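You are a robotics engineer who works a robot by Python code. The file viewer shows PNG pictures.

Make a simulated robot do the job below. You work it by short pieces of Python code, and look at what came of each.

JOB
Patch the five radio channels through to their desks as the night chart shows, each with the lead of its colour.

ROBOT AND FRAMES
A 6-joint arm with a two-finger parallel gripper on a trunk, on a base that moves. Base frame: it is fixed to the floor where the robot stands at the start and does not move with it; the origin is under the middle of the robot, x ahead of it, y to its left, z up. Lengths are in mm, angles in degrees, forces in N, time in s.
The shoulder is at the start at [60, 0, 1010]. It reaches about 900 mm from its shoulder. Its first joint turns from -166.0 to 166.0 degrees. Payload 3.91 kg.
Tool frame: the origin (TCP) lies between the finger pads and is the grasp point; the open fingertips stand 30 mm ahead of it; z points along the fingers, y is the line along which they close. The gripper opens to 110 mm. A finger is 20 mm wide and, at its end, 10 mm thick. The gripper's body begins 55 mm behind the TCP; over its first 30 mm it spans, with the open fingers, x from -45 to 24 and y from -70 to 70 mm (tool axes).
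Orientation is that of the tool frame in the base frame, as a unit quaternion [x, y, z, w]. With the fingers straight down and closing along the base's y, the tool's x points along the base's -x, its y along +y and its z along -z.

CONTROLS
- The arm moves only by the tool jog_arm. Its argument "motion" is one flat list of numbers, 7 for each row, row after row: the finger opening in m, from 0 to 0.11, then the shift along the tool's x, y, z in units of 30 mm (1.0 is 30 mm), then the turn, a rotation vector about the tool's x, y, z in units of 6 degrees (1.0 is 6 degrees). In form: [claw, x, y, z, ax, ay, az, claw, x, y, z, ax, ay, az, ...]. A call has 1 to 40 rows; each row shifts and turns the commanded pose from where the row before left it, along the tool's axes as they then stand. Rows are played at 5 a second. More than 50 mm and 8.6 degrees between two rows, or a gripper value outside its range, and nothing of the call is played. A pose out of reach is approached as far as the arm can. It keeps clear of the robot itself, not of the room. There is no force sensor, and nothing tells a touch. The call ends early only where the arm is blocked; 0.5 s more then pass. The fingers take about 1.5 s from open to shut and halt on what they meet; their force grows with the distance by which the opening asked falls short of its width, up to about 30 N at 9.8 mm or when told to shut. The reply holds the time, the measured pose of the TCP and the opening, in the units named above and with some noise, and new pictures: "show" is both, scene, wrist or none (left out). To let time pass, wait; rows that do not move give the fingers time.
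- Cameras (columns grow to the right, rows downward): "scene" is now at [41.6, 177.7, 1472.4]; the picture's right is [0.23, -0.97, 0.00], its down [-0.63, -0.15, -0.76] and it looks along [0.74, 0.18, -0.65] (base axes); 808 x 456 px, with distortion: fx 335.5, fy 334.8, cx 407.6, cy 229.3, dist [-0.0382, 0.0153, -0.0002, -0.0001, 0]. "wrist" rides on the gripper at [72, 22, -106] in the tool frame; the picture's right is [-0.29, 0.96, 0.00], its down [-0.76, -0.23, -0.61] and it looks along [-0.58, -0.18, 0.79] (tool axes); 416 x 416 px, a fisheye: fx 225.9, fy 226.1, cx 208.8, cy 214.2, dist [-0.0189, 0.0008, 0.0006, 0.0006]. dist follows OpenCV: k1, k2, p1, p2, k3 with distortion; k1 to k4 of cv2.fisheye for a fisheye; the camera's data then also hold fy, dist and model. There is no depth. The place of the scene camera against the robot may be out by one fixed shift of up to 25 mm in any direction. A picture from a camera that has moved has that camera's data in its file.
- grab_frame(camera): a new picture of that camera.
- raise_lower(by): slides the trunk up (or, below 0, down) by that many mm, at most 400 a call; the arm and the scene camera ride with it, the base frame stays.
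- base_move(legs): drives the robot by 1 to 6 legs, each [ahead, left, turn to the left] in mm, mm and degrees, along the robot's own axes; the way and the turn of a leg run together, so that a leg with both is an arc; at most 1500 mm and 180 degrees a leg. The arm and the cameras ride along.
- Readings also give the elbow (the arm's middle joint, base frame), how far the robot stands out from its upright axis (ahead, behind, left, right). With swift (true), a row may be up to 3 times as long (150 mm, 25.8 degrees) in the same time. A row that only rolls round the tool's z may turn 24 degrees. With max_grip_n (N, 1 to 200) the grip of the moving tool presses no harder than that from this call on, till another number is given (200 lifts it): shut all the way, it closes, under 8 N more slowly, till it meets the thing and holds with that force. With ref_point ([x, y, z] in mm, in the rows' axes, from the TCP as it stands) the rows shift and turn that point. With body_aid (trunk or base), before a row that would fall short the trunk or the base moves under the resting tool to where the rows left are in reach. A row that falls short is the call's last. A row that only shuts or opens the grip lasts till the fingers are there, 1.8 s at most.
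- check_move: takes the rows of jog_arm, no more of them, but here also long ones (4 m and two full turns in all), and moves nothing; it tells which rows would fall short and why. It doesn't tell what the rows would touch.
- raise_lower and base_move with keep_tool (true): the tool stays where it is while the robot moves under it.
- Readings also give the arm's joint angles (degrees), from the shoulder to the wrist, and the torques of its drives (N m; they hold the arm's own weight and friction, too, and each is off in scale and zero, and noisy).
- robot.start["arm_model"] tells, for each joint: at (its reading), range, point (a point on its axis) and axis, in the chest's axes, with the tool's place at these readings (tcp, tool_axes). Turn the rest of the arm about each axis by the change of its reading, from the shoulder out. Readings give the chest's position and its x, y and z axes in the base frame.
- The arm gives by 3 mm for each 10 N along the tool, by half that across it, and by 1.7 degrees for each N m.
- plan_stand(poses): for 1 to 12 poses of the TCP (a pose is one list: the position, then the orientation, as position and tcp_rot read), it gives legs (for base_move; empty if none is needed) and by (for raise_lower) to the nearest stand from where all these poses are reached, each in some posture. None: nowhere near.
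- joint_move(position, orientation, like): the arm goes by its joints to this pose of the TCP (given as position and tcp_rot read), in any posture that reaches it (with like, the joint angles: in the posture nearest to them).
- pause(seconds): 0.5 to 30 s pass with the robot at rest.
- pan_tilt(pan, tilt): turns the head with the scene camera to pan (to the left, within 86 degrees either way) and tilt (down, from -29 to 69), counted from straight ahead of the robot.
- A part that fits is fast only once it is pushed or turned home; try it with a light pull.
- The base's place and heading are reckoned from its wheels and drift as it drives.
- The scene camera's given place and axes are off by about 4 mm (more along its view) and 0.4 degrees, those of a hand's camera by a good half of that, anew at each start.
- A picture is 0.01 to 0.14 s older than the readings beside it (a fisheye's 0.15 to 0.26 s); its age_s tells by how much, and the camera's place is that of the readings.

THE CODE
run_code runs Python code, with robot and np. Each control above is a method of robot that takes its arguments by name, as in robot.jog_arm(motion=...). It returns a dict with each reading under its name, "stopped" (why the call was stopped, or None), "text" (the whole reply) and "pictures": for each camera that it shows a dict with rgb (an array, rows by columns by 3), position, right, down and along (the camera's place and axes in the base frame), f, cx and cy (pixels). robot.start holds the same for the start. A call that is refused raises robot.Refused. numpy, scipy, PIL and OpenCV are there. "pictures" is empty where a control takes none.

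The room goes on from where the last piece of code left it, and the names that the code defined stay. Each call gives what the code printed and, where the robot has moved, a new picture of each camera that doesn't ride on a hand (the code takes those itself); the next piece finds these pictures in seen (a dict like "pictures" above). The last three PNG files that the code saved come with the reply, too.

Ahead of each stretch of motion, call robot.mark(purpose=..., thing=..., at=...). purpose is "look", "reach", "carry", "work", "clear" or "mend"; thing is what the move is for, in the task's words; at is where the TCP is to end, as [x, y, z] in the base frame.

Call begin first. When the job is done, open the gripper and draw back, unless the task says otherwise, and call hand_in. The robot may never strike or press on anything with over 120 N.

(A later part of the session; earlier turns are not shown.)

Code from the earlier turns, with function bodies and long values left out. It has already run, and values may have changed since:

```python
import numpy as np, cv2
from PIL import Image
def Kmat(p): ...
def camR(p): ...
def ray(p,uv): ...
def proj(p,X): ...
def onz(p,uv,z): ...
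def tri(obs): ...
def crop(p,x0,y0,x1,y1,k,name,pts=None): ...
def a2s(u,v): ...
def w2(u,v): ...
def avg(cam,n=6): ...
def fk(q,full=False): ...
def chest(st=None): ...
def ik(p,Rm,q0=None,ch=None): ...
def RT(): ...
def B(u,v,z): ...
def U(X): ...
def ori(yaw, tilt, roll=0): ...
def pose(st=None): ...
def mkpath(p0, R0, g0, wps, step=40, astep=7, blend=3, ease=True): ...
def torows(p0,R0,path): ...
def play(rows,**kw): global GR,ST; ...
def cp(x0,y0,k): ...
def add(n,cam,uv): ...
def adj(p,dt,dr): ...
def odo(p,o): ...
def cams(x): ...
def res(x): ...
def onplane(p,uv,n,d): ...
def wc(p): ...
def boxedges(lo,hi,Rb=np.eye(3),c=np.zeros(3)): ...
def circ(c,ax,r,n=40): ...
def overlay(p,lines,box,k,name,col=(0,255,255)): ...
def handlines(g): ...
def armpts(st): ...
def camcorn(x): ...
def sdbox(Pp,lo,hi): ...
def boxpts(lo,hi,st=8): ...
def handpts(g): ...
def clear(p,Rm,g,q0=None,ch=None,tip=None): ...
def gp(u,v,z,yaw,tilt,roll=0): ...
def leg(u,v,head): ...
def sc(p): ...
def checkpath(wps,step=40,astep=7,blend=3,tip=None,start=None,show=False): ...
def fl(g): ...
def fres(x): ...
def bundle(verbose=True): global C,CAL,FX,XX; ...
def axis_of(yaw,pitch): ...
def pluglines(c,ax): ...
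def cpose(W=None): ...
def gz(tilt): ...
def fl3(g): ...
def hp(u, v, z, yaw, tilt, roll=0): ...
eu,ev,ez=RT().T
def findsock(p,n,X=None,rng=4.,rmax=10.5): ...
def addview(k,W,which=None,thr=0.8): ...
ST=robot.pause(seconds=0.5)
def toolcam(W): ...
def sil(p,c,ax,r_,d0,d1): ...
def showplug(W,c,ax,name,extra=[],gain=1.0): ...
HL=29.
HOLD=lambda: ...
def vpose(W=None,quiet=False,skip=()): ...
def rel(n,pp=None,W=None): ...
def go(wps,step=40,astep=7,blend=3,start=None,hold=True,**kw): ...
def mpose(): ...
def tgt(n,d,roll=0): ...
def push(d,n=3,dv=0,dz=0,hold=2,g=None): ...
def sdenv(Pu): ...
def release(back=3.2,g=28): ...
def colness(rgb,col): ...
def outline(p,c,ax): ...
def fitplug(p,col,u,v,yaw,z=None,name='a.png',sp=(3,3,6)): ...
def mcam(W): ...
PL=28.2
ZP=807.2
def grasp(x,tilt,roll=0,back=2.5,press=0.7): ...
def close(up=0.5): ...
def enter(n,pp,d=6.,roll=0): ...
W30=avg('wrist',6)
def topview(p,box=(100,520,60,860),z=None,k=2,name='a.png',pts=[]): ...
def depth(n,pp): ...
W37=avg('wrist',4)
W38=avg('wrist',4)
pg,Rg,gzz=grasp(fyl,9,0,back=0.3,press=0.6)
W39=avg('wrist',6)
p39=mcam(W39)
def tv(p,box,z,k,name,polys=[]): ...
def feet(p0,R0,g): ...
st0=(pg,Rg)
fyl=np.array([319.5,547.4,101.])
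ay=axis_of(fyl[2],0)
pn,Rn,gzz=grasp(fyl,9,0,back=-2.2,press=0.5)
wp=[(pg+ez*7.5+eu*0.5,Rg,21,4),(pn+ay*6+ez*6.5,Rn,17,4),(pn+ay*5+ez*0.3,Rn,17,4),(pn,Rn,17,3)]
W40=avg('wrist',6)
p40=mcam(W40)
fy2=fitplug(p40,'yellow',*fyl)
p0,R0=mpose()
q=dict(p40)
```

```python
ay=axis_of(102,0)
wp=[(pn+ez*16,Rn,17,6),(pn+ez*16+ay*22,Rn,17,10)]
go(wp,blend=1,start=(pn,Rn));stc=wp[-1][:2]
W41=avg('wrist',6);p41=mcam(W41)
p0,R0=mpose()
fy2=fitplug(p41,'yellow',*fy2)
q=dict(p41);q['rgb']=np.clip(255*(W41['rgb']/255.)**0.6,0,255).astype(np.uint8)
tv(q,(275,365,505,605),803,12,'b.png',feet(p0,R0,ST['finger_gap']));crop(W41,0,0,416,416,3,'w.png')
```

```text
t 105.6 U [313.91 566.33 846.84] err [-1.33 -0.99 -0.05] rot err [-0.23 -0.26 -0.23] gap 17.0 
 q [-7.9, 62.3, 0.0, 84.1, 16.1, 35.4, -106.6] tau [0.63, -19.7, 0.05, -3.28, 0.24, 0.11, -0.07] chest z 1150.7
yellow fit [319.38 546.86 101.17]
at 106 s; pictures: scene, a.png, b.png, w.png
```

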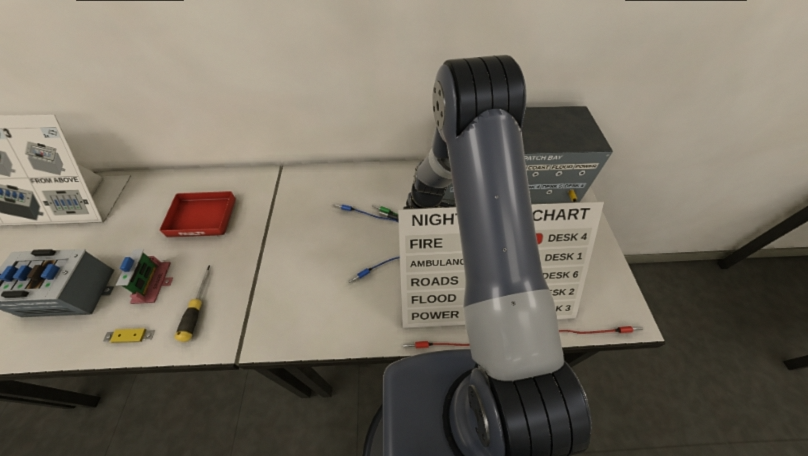

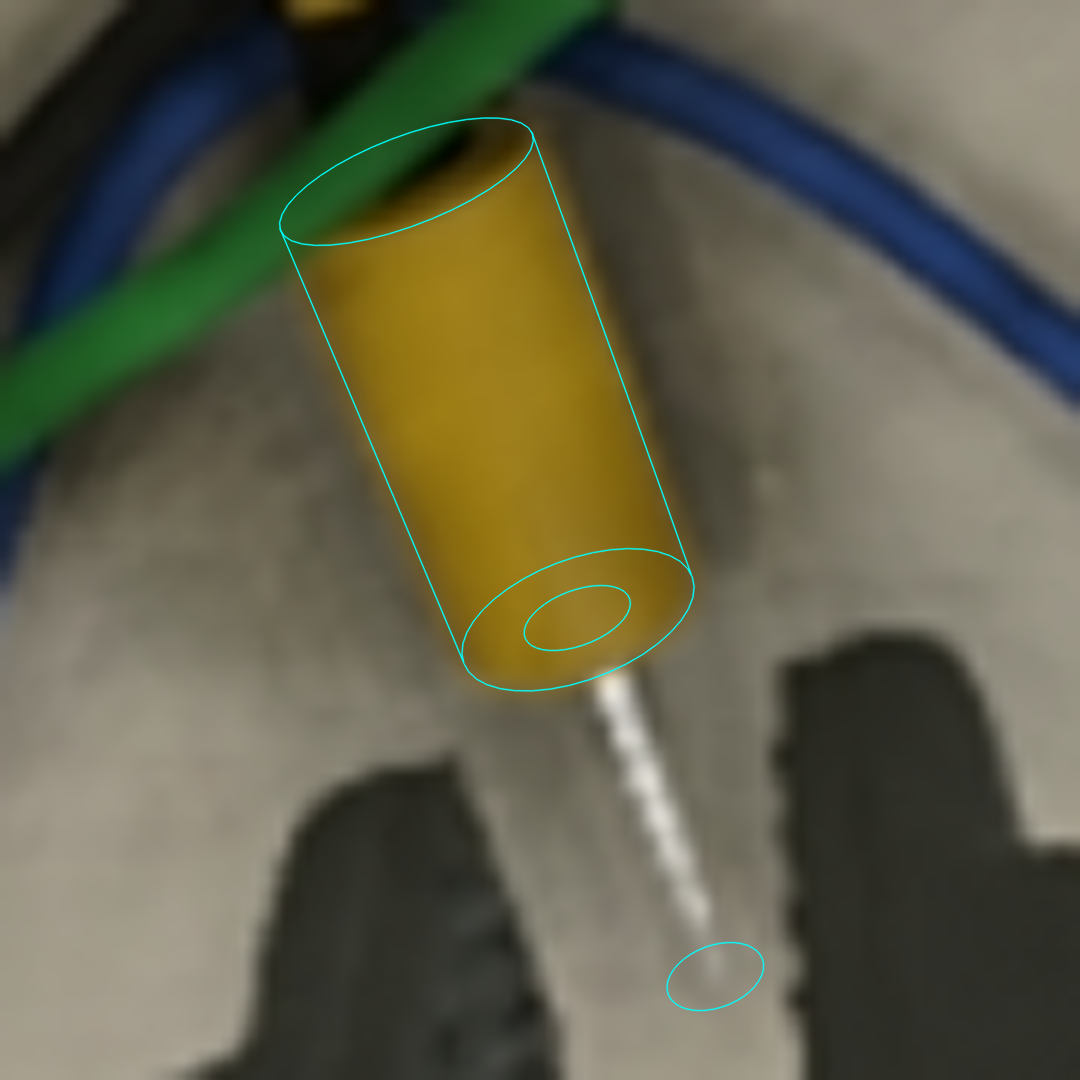

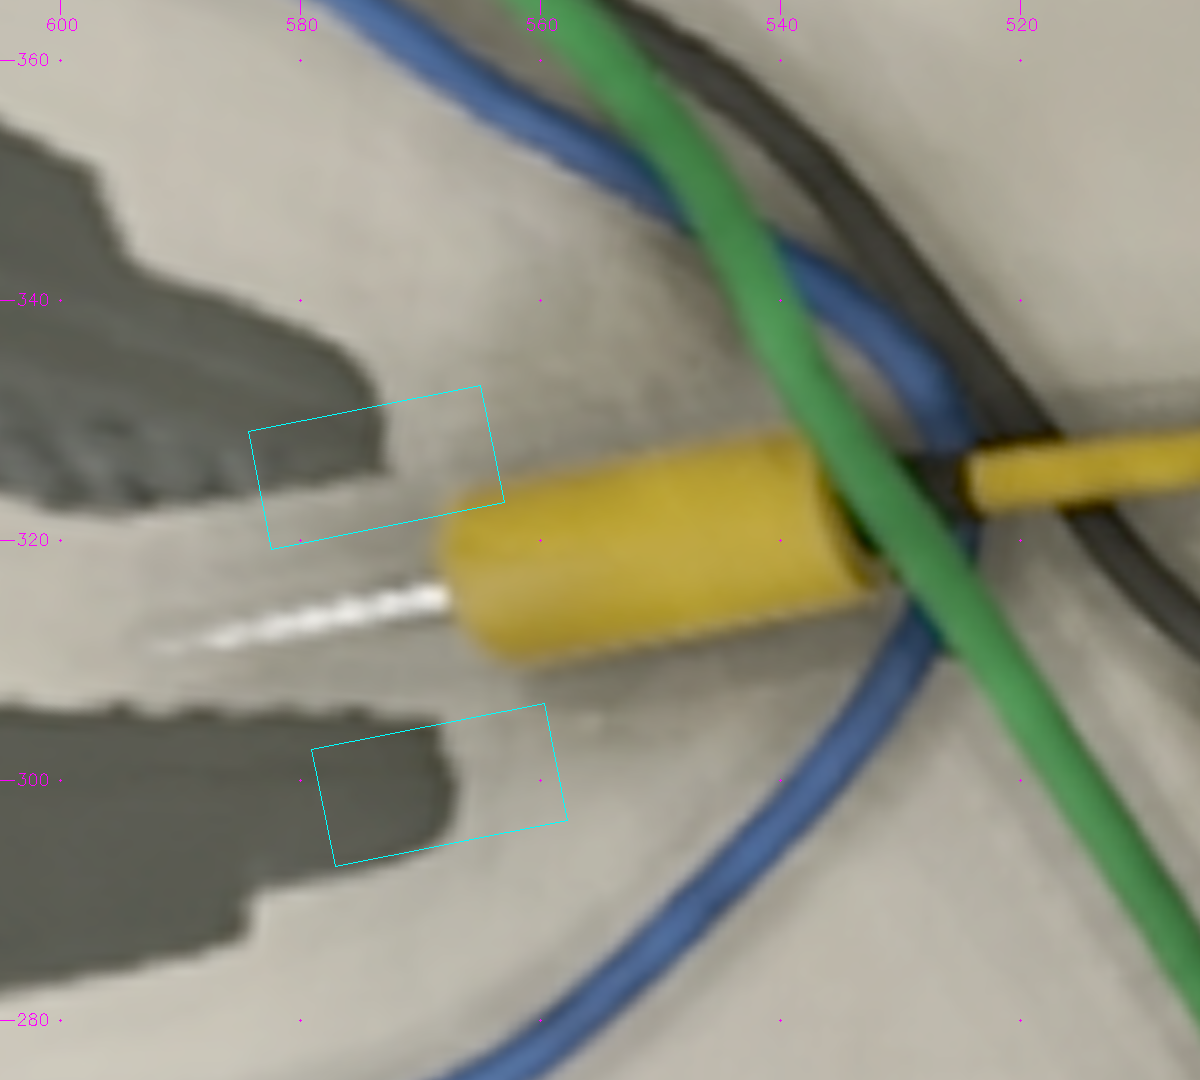

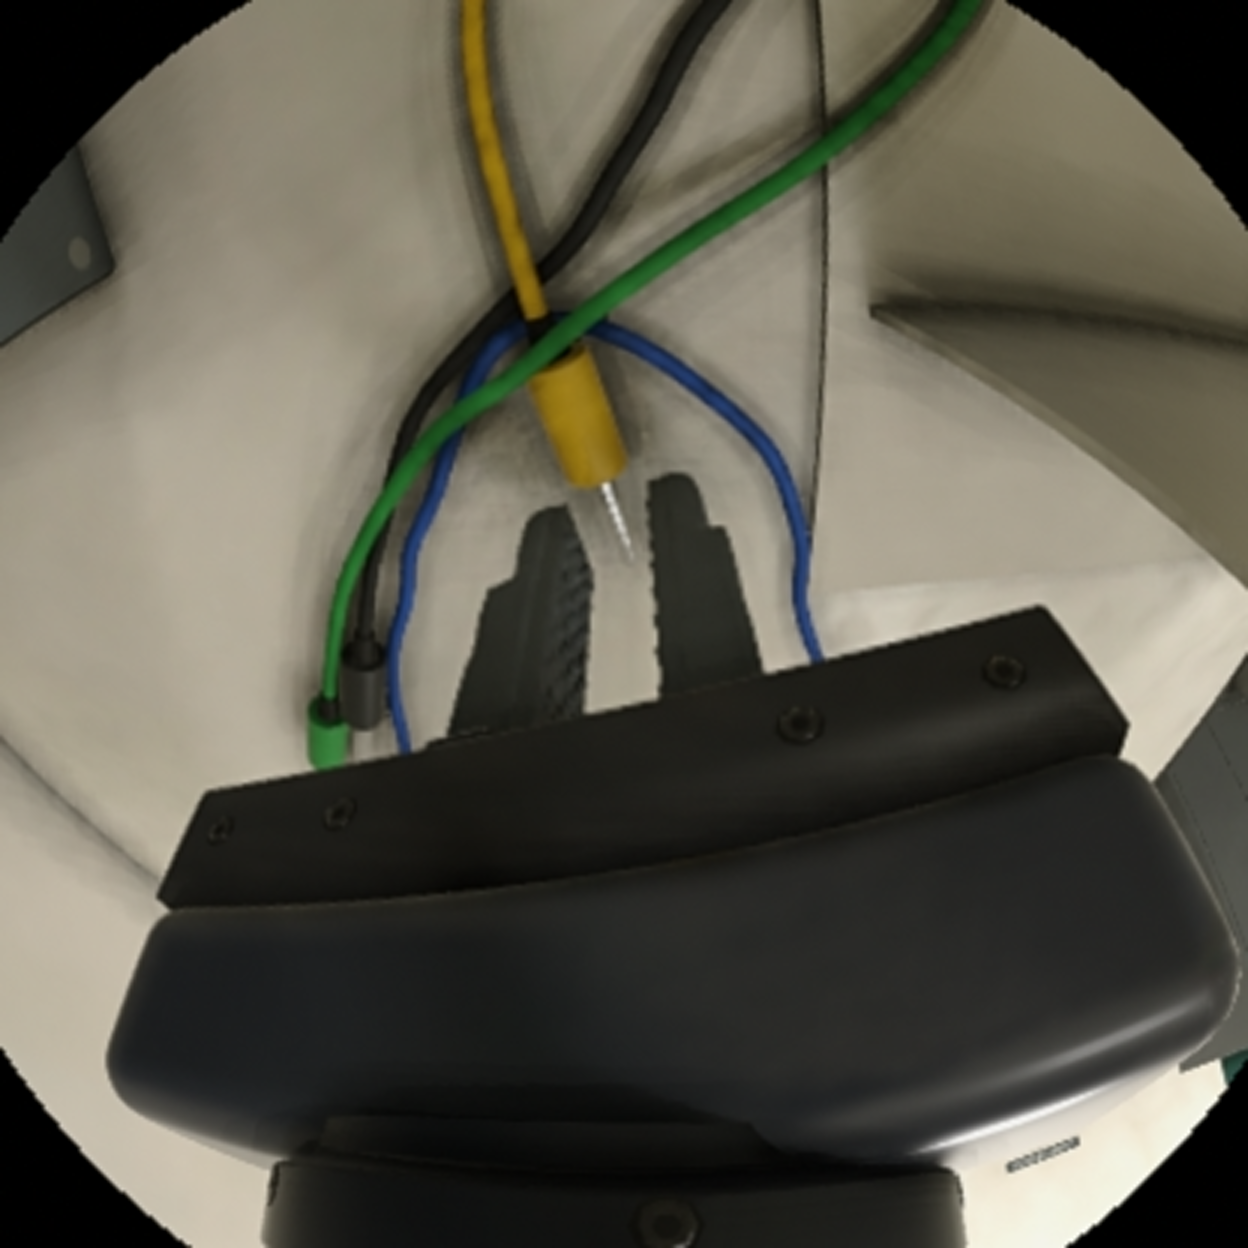

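```python
import inspect
W=avg('wrist',8);S=avg('scene',4)
p0,R0=mpose();print(U(p0),ST['joint torques'],ST['finger_gap'])
pw=mcam(W)
Image.fromarray(W['rgb']).resize((1248,1248),Image.LANCZOS).save('w.png')
fy3=fitplug(pw,'yellow',*fy2,name='a.png')
pg,Rg,gz=grasp(fy3,9,0,back=0,press=0.7)
print(U(pg),gz)
tv(pw,(270,380,490,620),803,8,'b.png',feet(pg,Rg,17))
```

```text
[313.91 566.33 846.84] [0.63, -19.7, 0.05, -3.28, 0.24, 0.11, -0.07] 17.0
yellow fit [319.38 546.86 101.17]
[320.12 543.1  830.69] 24.49658852272936
at 106 s; pictures: w.png, a.png, b.png
```

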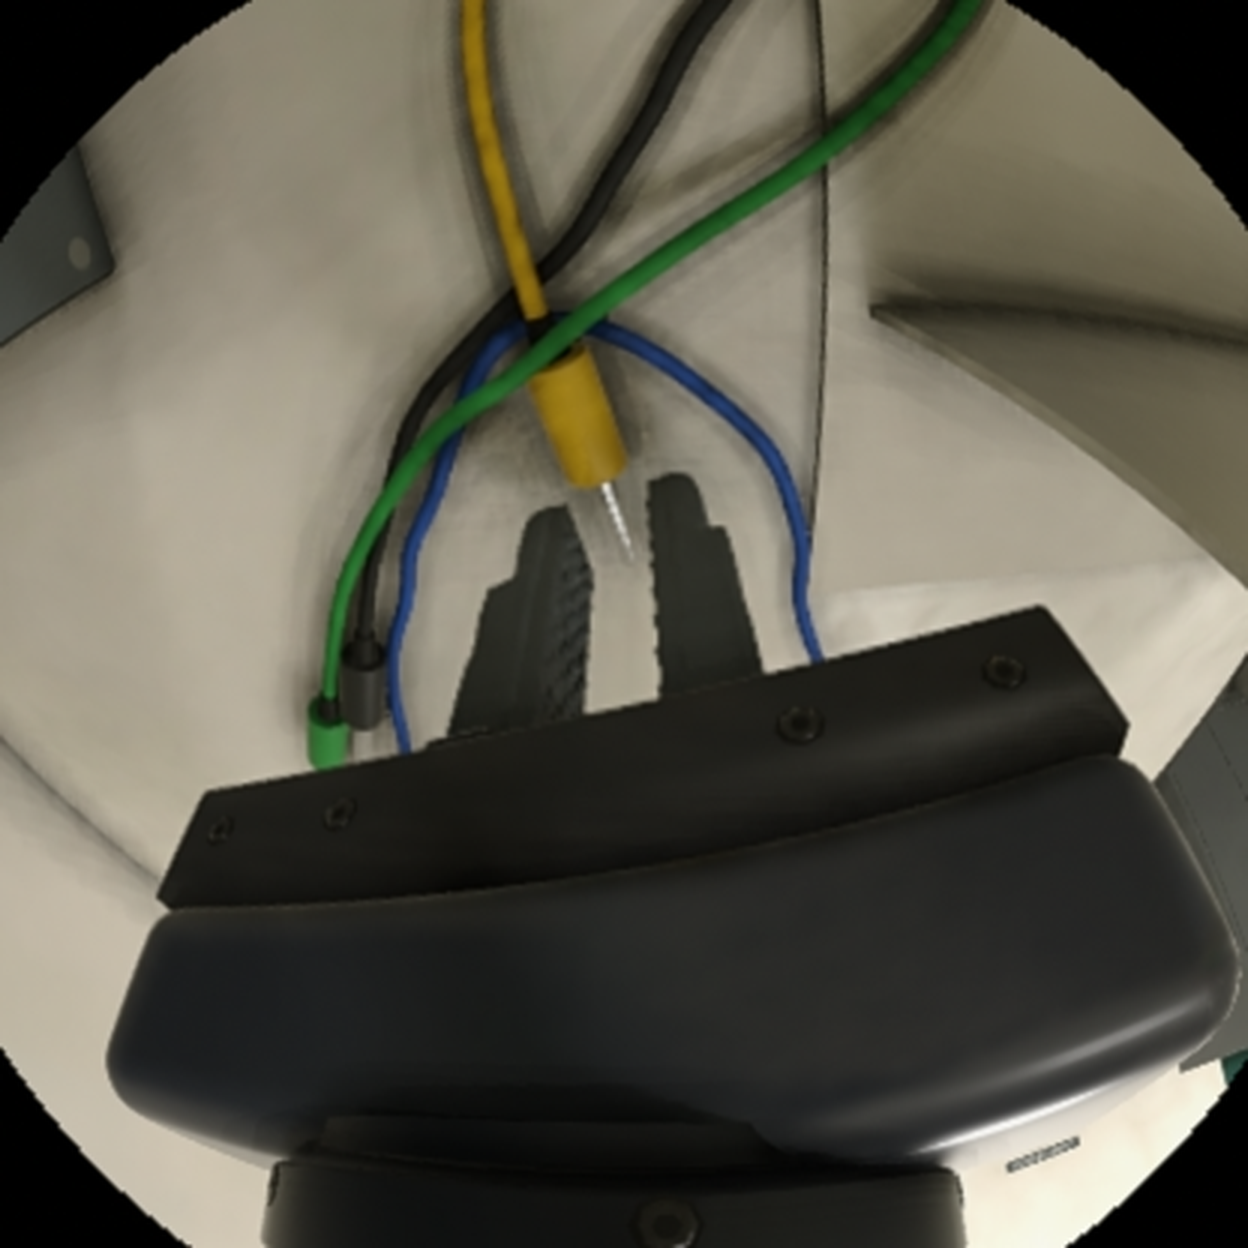

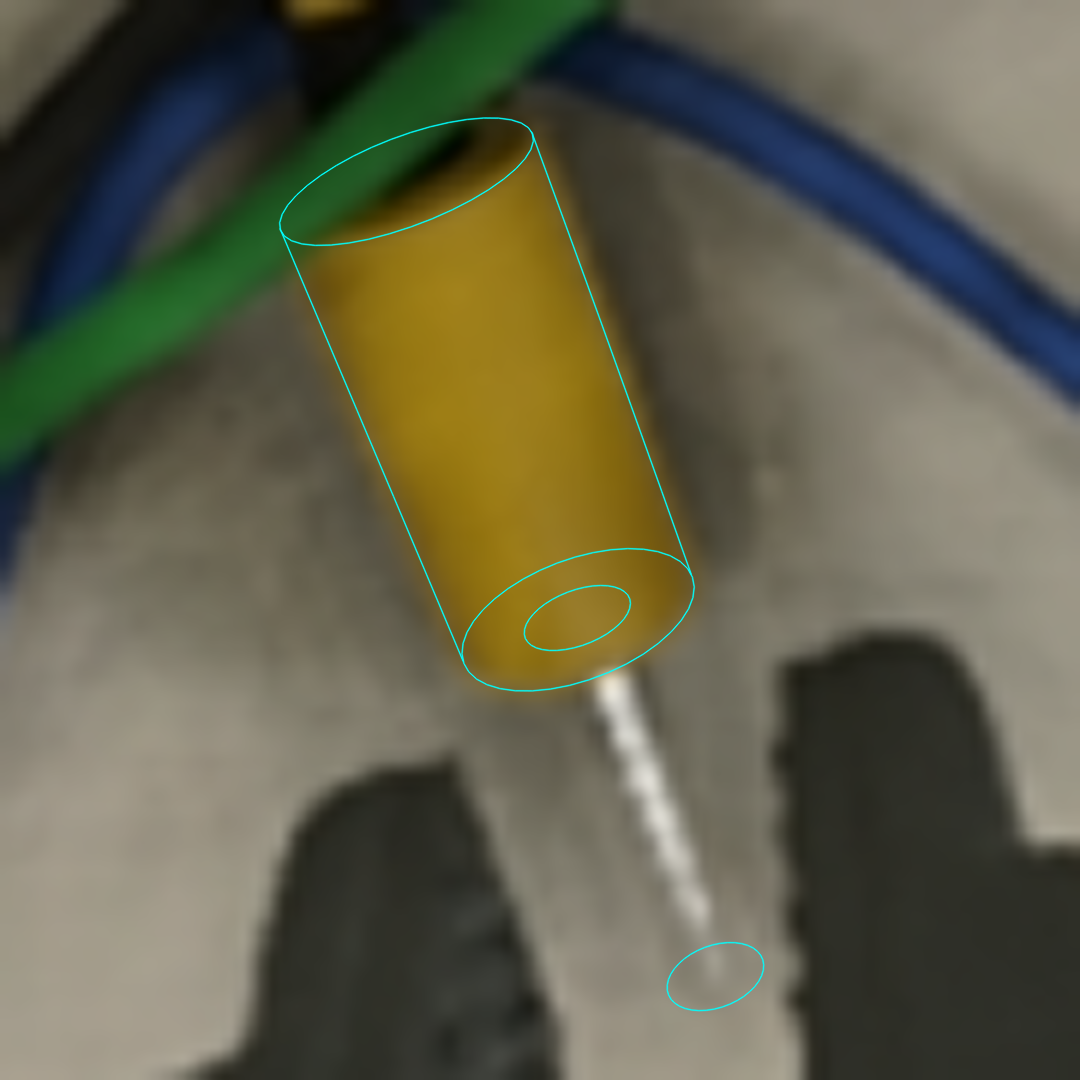

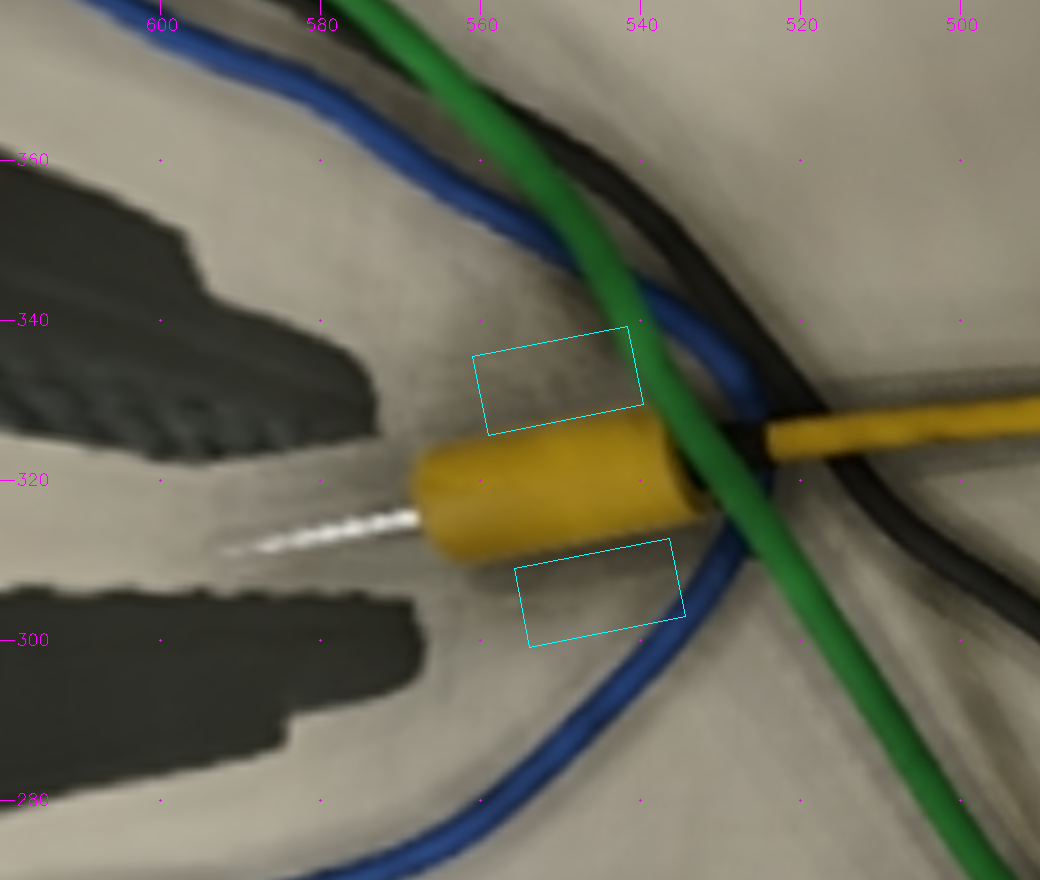

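```python
ay=axis_of(fy3[2],0)
pg,Rg,gz=grasp(fy3,9,0,back=-1,press=0.4)
robot.mark(purpose='reach',thing='free plug of the yellow lead',at=list(pg))
go([(pg+ay*10+ez*6,Rg,17.5,8),(pg+ay*10,Rg,17.5,4)],blend=1,start=(p0,R0))
W=avg('wrist',4);pw=mcam(W);p1,R1=mpose()
tv(pw,(270,380,490,620),803,8,'b.png',feet(p1,R1,17.5))
print(U(pg+ay*10),U(p1))
```

```text
t 107.1 U [318.97 553.5  831.91] err [ 0.98 -0.39  0.91] rot err [-0.08 -0.3  -0.18] gap 17.1 
 q [-6.3, 64.5, 0.0, 82.8, 16.5, 34.6, -108.6] tau [0.34, -19.53, -0.34, -2.38, 0.07, 0.05, 0.01] chest z 1150.7
[317.99 553.9  830.99] [318.97 553.5  831.91]
at 107 s; pictures: scene, b.png
```

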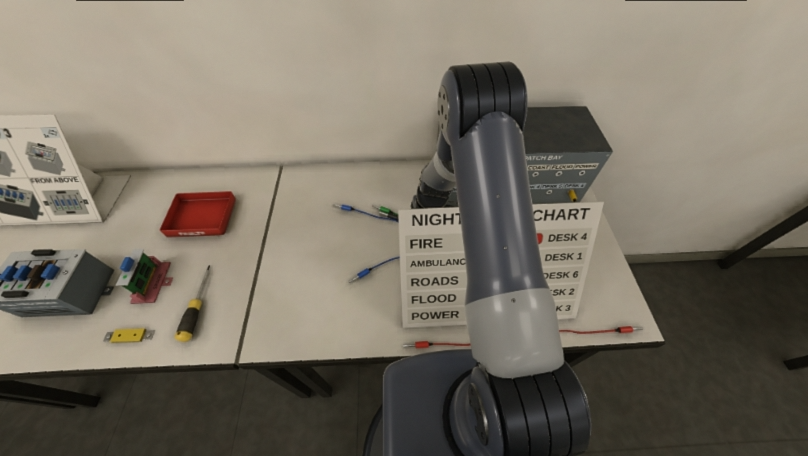

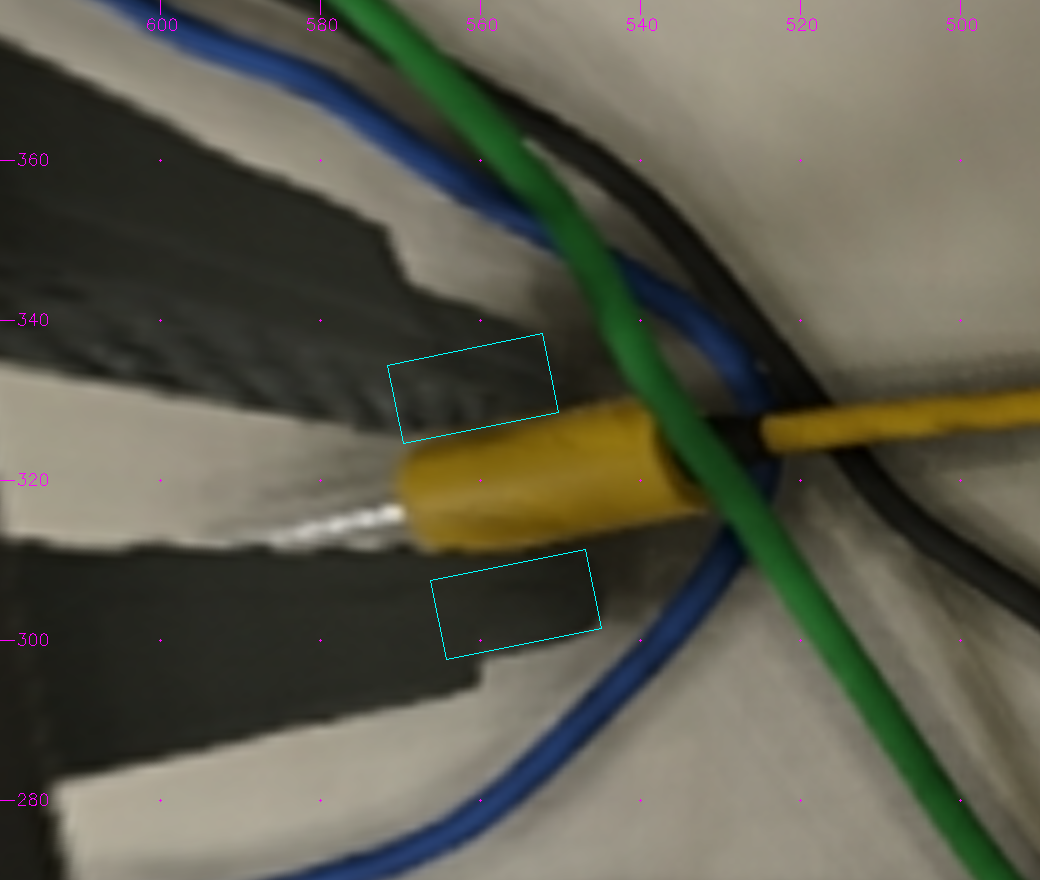

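```python
t=R1.T@(-ay*10-ez*0.4)/30/3
play([[0.0175,*t,0,0,0]]*3+[[0.0175,0,0,0,0,0,0]]*2)
p2,R2=mpose();print(U(p2),ST['joint torques'])
W=avg('wrist',4);pw=mcam(W)
tv(pw,(270,380,490,620),803,8,'b.png',feet(p2,R2,17.5))
fy4=fitplug(pw,'yellow',*fy3)
print('handle in tool',R2.T@(B(fy4[0],fy4[1],ZP)-p2))
```

```text
[320.71 544.99 831.13] [2.2, -17.72, -0.06, -2.03, -0.51, -0.16, 0.01]
yellow fit [320.58 546.02 101.11]
handle in tool [ 2.95 -0.05 23.77]
at 108 s; pictures: scene, b.png, a.png
```

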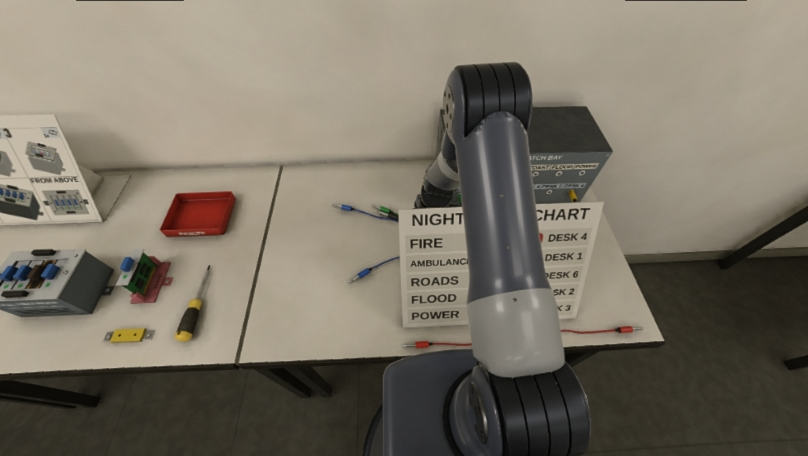

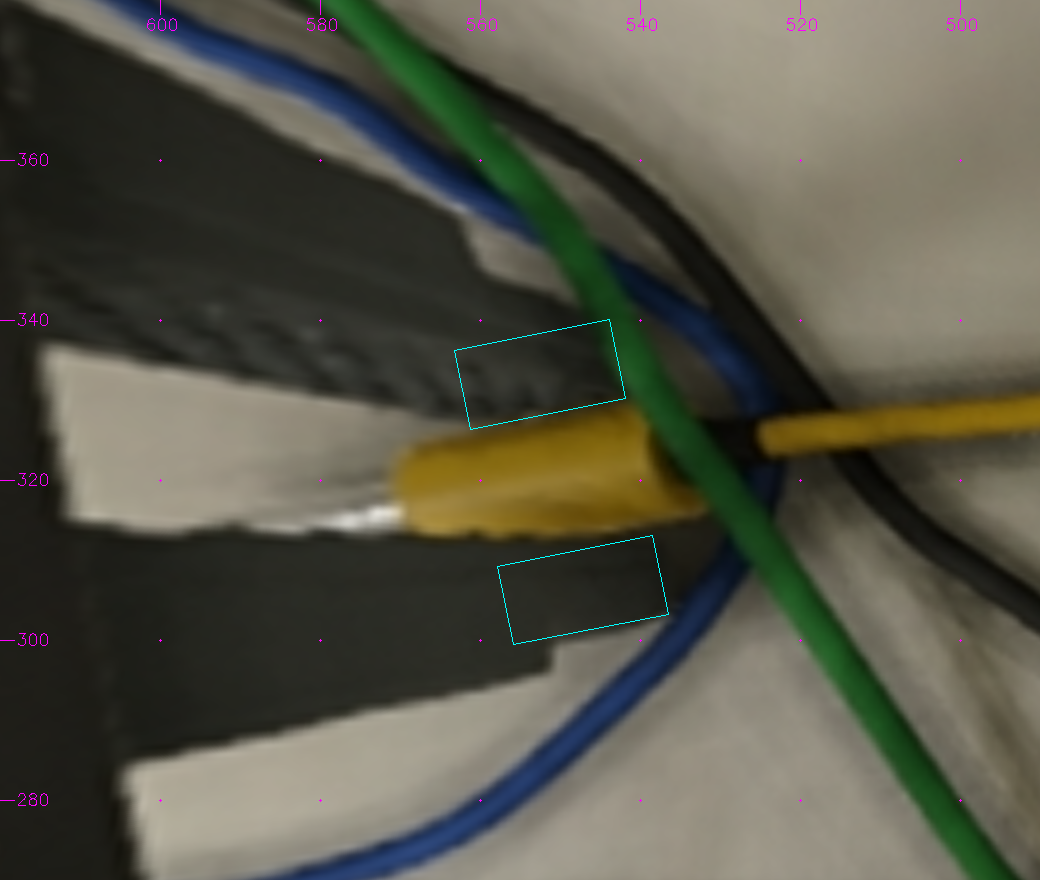

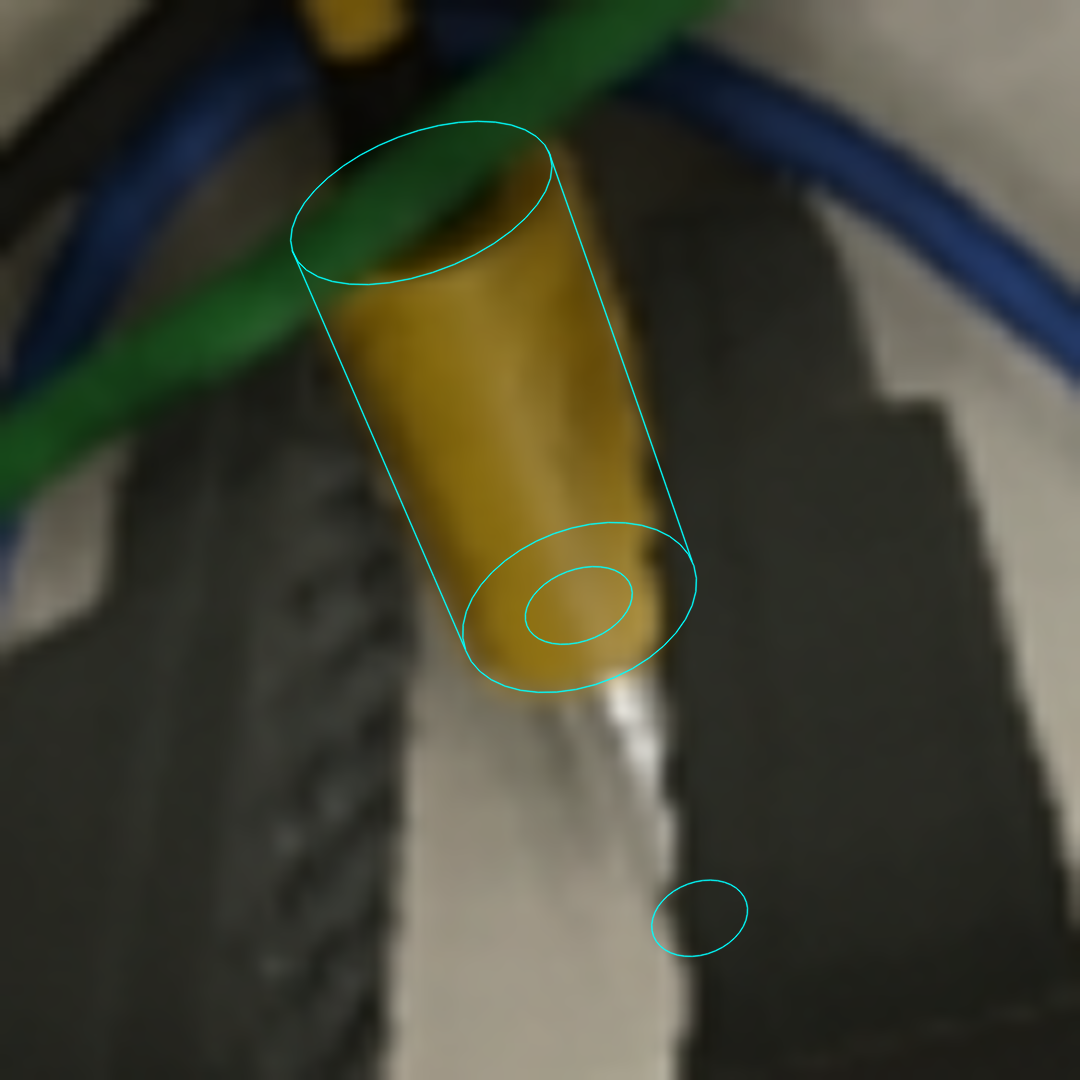

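```python
t=R2.T@(-ay*1.8+ez*0.4)/30
play([[0.016,*t,0,0,0],[0,0,0,0,0,0,0],[0,0,0,0,0,0,0]])
p3,R3=mpose();print('gap',ST['finger_gap'],U(p3),ST['joint torques'])
W=avg('wrist',6)
tl=np.radians(9);HA=np.array([-np.cos(tl),0,np.sin(tl)])
print(R3.T@(B(fy3[0],fy3[1],ZP)-p3),R3.T@(B(fy4[0],fy4[1],ZP)-p3))
HC=np.array([0.8,-0.2,24.3])
showplug(W,HC,HA,'a.png')
```

```text
gap 13.7 [321.24 542.52 831.72] [0.76, -18.46, -0.09, -2.14, -0.21, 0.08, 0.04]
[-0.7   0.95 24.94] [ 0.35 -0.07 24.77]
at 109 s; pictures: scene, a.png
```

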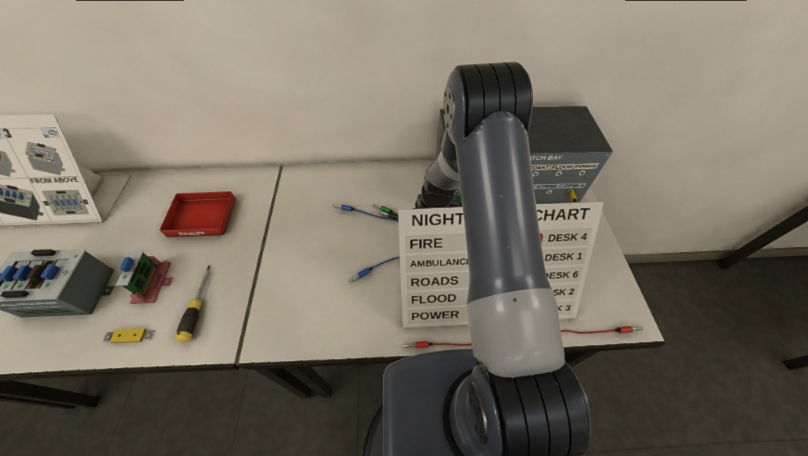

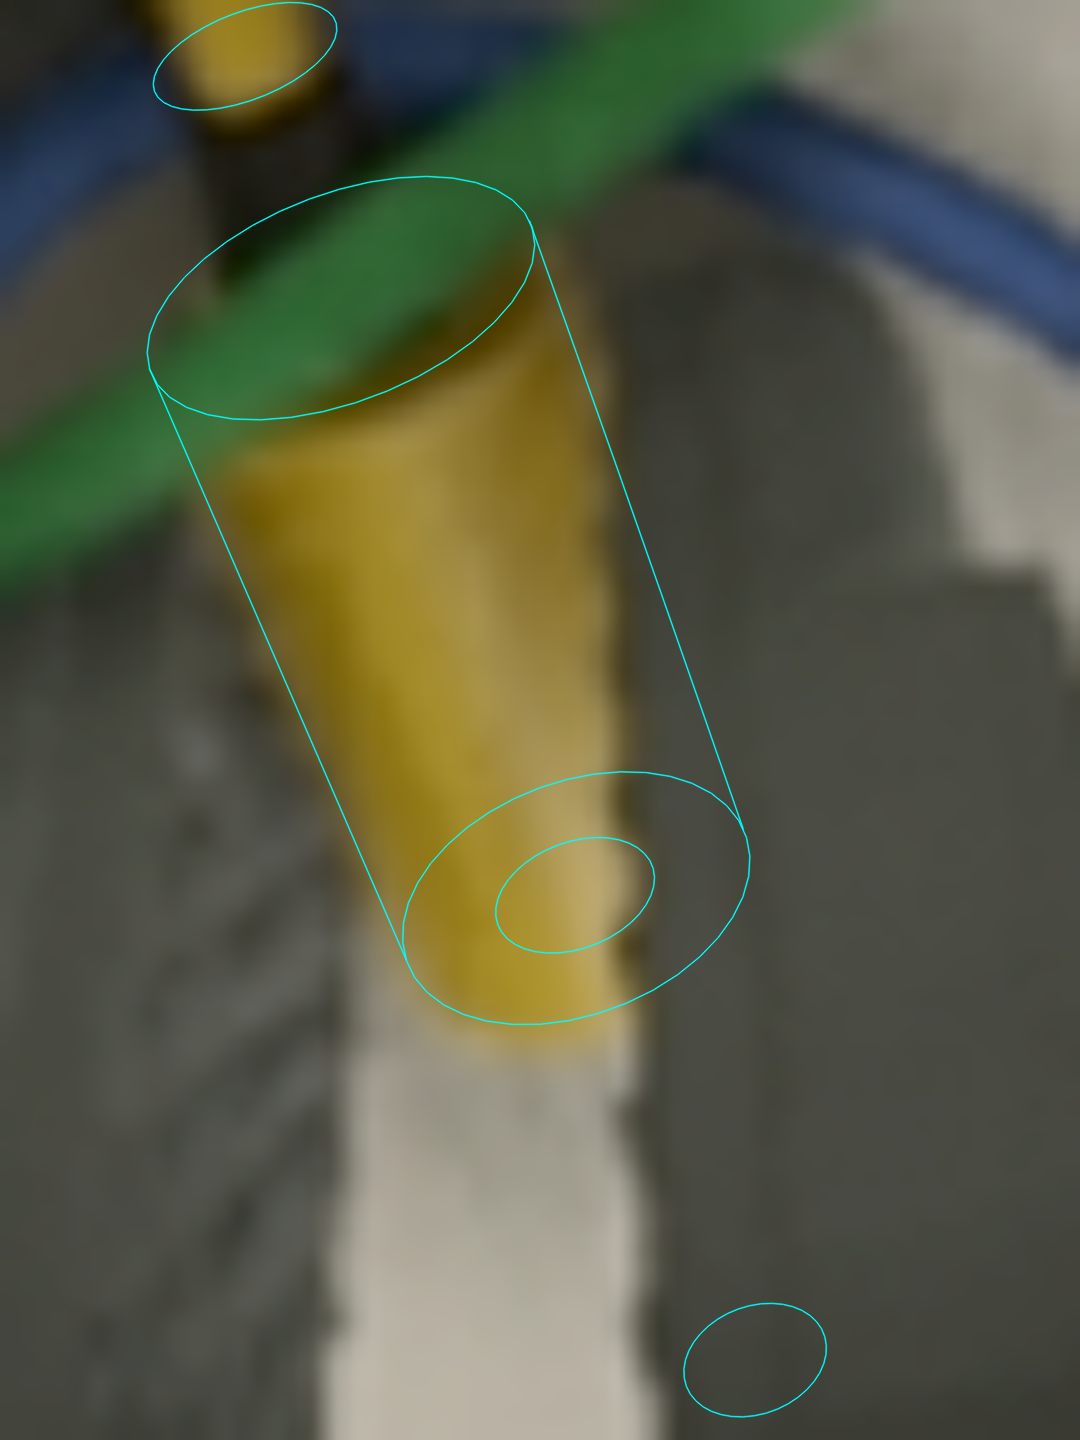

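```python
HC=np.array([-0.4,-0.2,24.6]);GZ=24.6;TIP=HC+HA*(HL/2+PL)
for k,v_ in list(globals().items()):
    if isinstance(v_,dict) and 'rgb' in v_: print(k,v_['rgb'].shape,U(np.array(v_['position'])).round(0),(np.array(v_['along'])@RT()).round(2))
    if isinstance(v_,list) and len(v_) and isinstance(v_[0],dict) and 'rgb' in v_[0]: print('list',k,len(v_))
import os;print(sorted(os.listdir('.')))
```

```text
S0 (456, 808, 3) [-393.  528. 1472.] [ 0.73 -0.22 -0.65]
W0 (416, 416, 3) [-292.  282. 1340.] [ 0.41 -0.45 -0.79]
S1 (456, 808, 3) [-393.  528. 1612.] [ 0.73 -0.22 -0.65]
W1 (416, 416, 3) [-293.  281. 1480.] [ 0.41 -0.45 -0.79]
S2 (456, 808, 3) [-170.  632. 1612.] [ 0.73 -0.22 -0.65]
W2 (416, 416, 3) [ -69.  386. 1480.] [ 0.41 -0.45 -0.79]
W3 (416, 416, 3) [ 300.  432. 1276.] [ 0.57 -0.19 -0.8 ]
S3 (456, 808, 3) [-168.  632. 1612.] [ 0.73 -0.22 -0.65]
cs (456, 808, 3) [-408.  523. 1467.] [ 0.72 -0.23 -0.65]
q (416, 416, 3) [309. 480. 941.] [ 0.03  0.72 -0.69]
S4 (456, 808, 3) [-177.  618. 1588.] [ 0.57 -0.03 -0.82]
W4 (416, 416, 3) [ 344.  710. 1278.] [ 0.59  0.13 -0.8 ]
W (416, 416, 3) [316. 453. 927.] [ 0.04  0.72 -0.69]
W5 (416, 416, 3) [365. 613. 965.] [ 0.16  0.82 -0.55]
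S5 (456, 808, 3) [-177.  618. 1588.] [ 0.57 -0.03 -0.82]
Wf (416, 416, 3) [-445.  379. -107.] [-0.59  0.14  0.79]
W6 (416, 416, 3) [366. 613. 908.] [ 0.17  0.82 -0.55]
W7 (416, 416, 3) [366. 613. 907.] [ 0.17  0.82 -0.55]
W8 (416, 416, 3) [366. 613. 908.] [ 0.17  0.82 -0.55]
W9 (416, 416, 3) [ 290.  752. 1362.] [ 0.94  0.24 -0.23]
S9 (456, 808, 3) [-177.  618. 1588.] [ 0.57 -0.03 -0.82]
W10 (416, 416, 3) [256. 513. 997.] [ 0.78 -0.18 -0.6 ]
S10 (456, 808, 3) [-177.  617. 1588.] [ 0.57 -0.03 -0.82]
W11 (416, 416, 3) [255. 469. 969.] [ 0.82 -0.17 -0.55]
W12 (416, 416, 3) [258. 455. 969.] [ 0.82 -0.17 -0.54]
W13 (416, 416, 3) [265. 456. 969.] [ 0.82 -0.17 -0.54]
W14 (416, 416, 3) [285. 456. 971.] [ 0.82 -0.17 -0.55]
W15 (416, 416, 3) [290. 457. 971.] [ 0.81 -0.17 -0.56]
W16 (416, 416, 3) [291. 455. 972.] [ 0.81 -0.17 -0.56]
W17 (416, 416, 3) [289. 457. 970.] [ 0.82 -0.17 -0.54]
S17 (456, 808, 3) [-175.  617. 1588.] [ 0.57 -0.03 -0.82]
pv (416, 416, 3) [259. 469. 971.] [ 0.82 -0.17 -0.55]
W18 (416, 416, 3) [333. 544. 979.] [-0.26 -0.82 -0.51]
S18 (456, 808, 3) [-177.  617. 1588.] [ 0.57 -0.03 -0.82]
p18 (416, 416, 3) [334. 539. 981.] [-0.26 -0.82 -0.51]
W19 (416, 416, 3) [321. 540. 909.] [-0.22 -0.81 -0.54]
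p19 (416, 416, 3) [320. 537. 909.] [-0.22 -0.81 -0.54]
W20 (416, 416, 3) [321. 541. 909.] [-0.22 -0.81 -0.55]
W21 (416, 416, 3) [258. 139. 971.] [ 0.81 -0.17 -0.56]
S21 (456, 808, 3) [-177.  616. 1588.] [ 0.57 -0.03 -0.82]
c5 (416, 416, 3) [364. 615. 967.] [ 0.16  0.82 -0.55]
tc (416, 416, 3) [-449.  381. -106.] [-0.59  0.14  0.79]
S5b (456, 808, 3) [-177.  618. 1588.] [ 0.57 -0.03 -0.82]
W22 (416, 416, 3) [332. 507. 986.] [-0.23 -0.8  -0.56]
p22 (416, 416, 3) [331. 502. 987.] [-0.23 -0.8  -0.56]
W23 (416, 416, 3) [325. 515. 912.] [-0.16 -0.8  -0.58]
p23 (416, 416, 3) [326. 511. 912.] [-0.16 -0.8  -0.58]
W24 (416, 416, 3) [324. 516. 912.] [-0.16 -0.8  -0.58]
W25 (416, 416, 3) [324. 508. 925.] [-0.16 -0.8  -0.58]
W26 (416, 416, 3) [263. 138. 973.] [ 0.8  -0.17 -0.57]
S26 (456, 808, 3) [-177.  616. 1588.] [ 0.57 -0.03 -0.82]
W27 (416, 416, 3) [275. 136. 975.] [ 0.8  -0.17 -0.58]
W28 (416, 416, 3) [296. 136. 973.] [ 0.8  -0.17 -0.58]
W29 (416, 416, 3) [296. 136. 972.] [ 0.8  -0.17 -0.57]
p26 (416, 416, 3) [267. 138. 974.] [ 0.8  -0.17 -0.57]
W30 (416, 416, 3) [ 283.  444. 1131.] [ 0.59 -0.18 -0.79]
p30 (416, 416, 3) [ 288.  444. 1130.] [ 0.59 -0.18 -0.79]
W31 (416, 416, 3) [309. 286. 982.] [ 0.07 -0.81 -0.58]
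p31 (416, 416, 3) [310. 282. 983.] [ 0.07 -0.81 -0.58]
W32 (416, 416, 3) [329. 295. 911.] [ 0.06 -0.81 -0.58]
p32 (416, 416, 3) [329. 291. 913.] [ 0.07 -0.81 -0.58]
W33 (416, 416, 3) [329. 295. 911.] [ 0.07 -0.81 -0.58]
W34 (416, 416, 3) [259. 329. 974.] [ 0.8  -0.17 -0.58]
W35 (416, 416, 3) [270. 330. 973.] [ 0.8  -0.17 -0.57]
W36 (416, 416, 3) [295. 329. 975.] [ 0.79 -0.17 -0.58]
W37 (416, 416, 3) [294. 329. 972.] [ 0.8  -0.18 -0.57]
W38 (416, 416, 3) [296. 474. 992.] [ 0.18  0.7  -0.7 ]
p38 (416, 416, 3) [295. 478. 992.] [ 0.17  0.7  -0.7 ]
W39 (416, 416, 3) [307. 460. 929.] [ 0.08  0.72 -0.69]
p39 (416, 416, 3) [305. 464. 929.] [ 0.08  0.72 -0.69]
W40 (416, 416, 3) [315. 456. 928.] [ 0.03  0.72 -0.69]
p40 (416, 416, 3) [314. 459. 929.] [ 0.03  0.72 -0.69]
W41 (416, 416, 3) [311. 475. 941.] [ 0.03  0.72 -0.69]
p41 (416, 416, 3) [309. 480. 941.] [ 0.03  0.72 -0.69]
S (456, 808, 3) [-177.  617. 1588.] [ 0.57 -0.03 -0.82]
pw (416, 416, 3) [315. 458. 925.] [ 0.03  0.73 -0.69]
['.link', '.mark', '.new', '.shown', 'a.png', 'b.png', 'c.png', 'now.json', 'pics', 'printed.txt', 'w.png']
at 109 s; pictures: none, as the robot has not moved
```

```python
Image.fromarray(W30['rgb']).resize((1040,1040),Image.LANCZOS).save('a.png')
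Image.fromarray(W38['rgb']).resize((1040,1040),Image.LANCZOS).save('b.png')
Image.fromarray(W37['rgb']).resize((1040,1040),Image.LANCZOS).save('c.png')
```

```text
at 109 s; pictures: a.png, b.png, c.png
```

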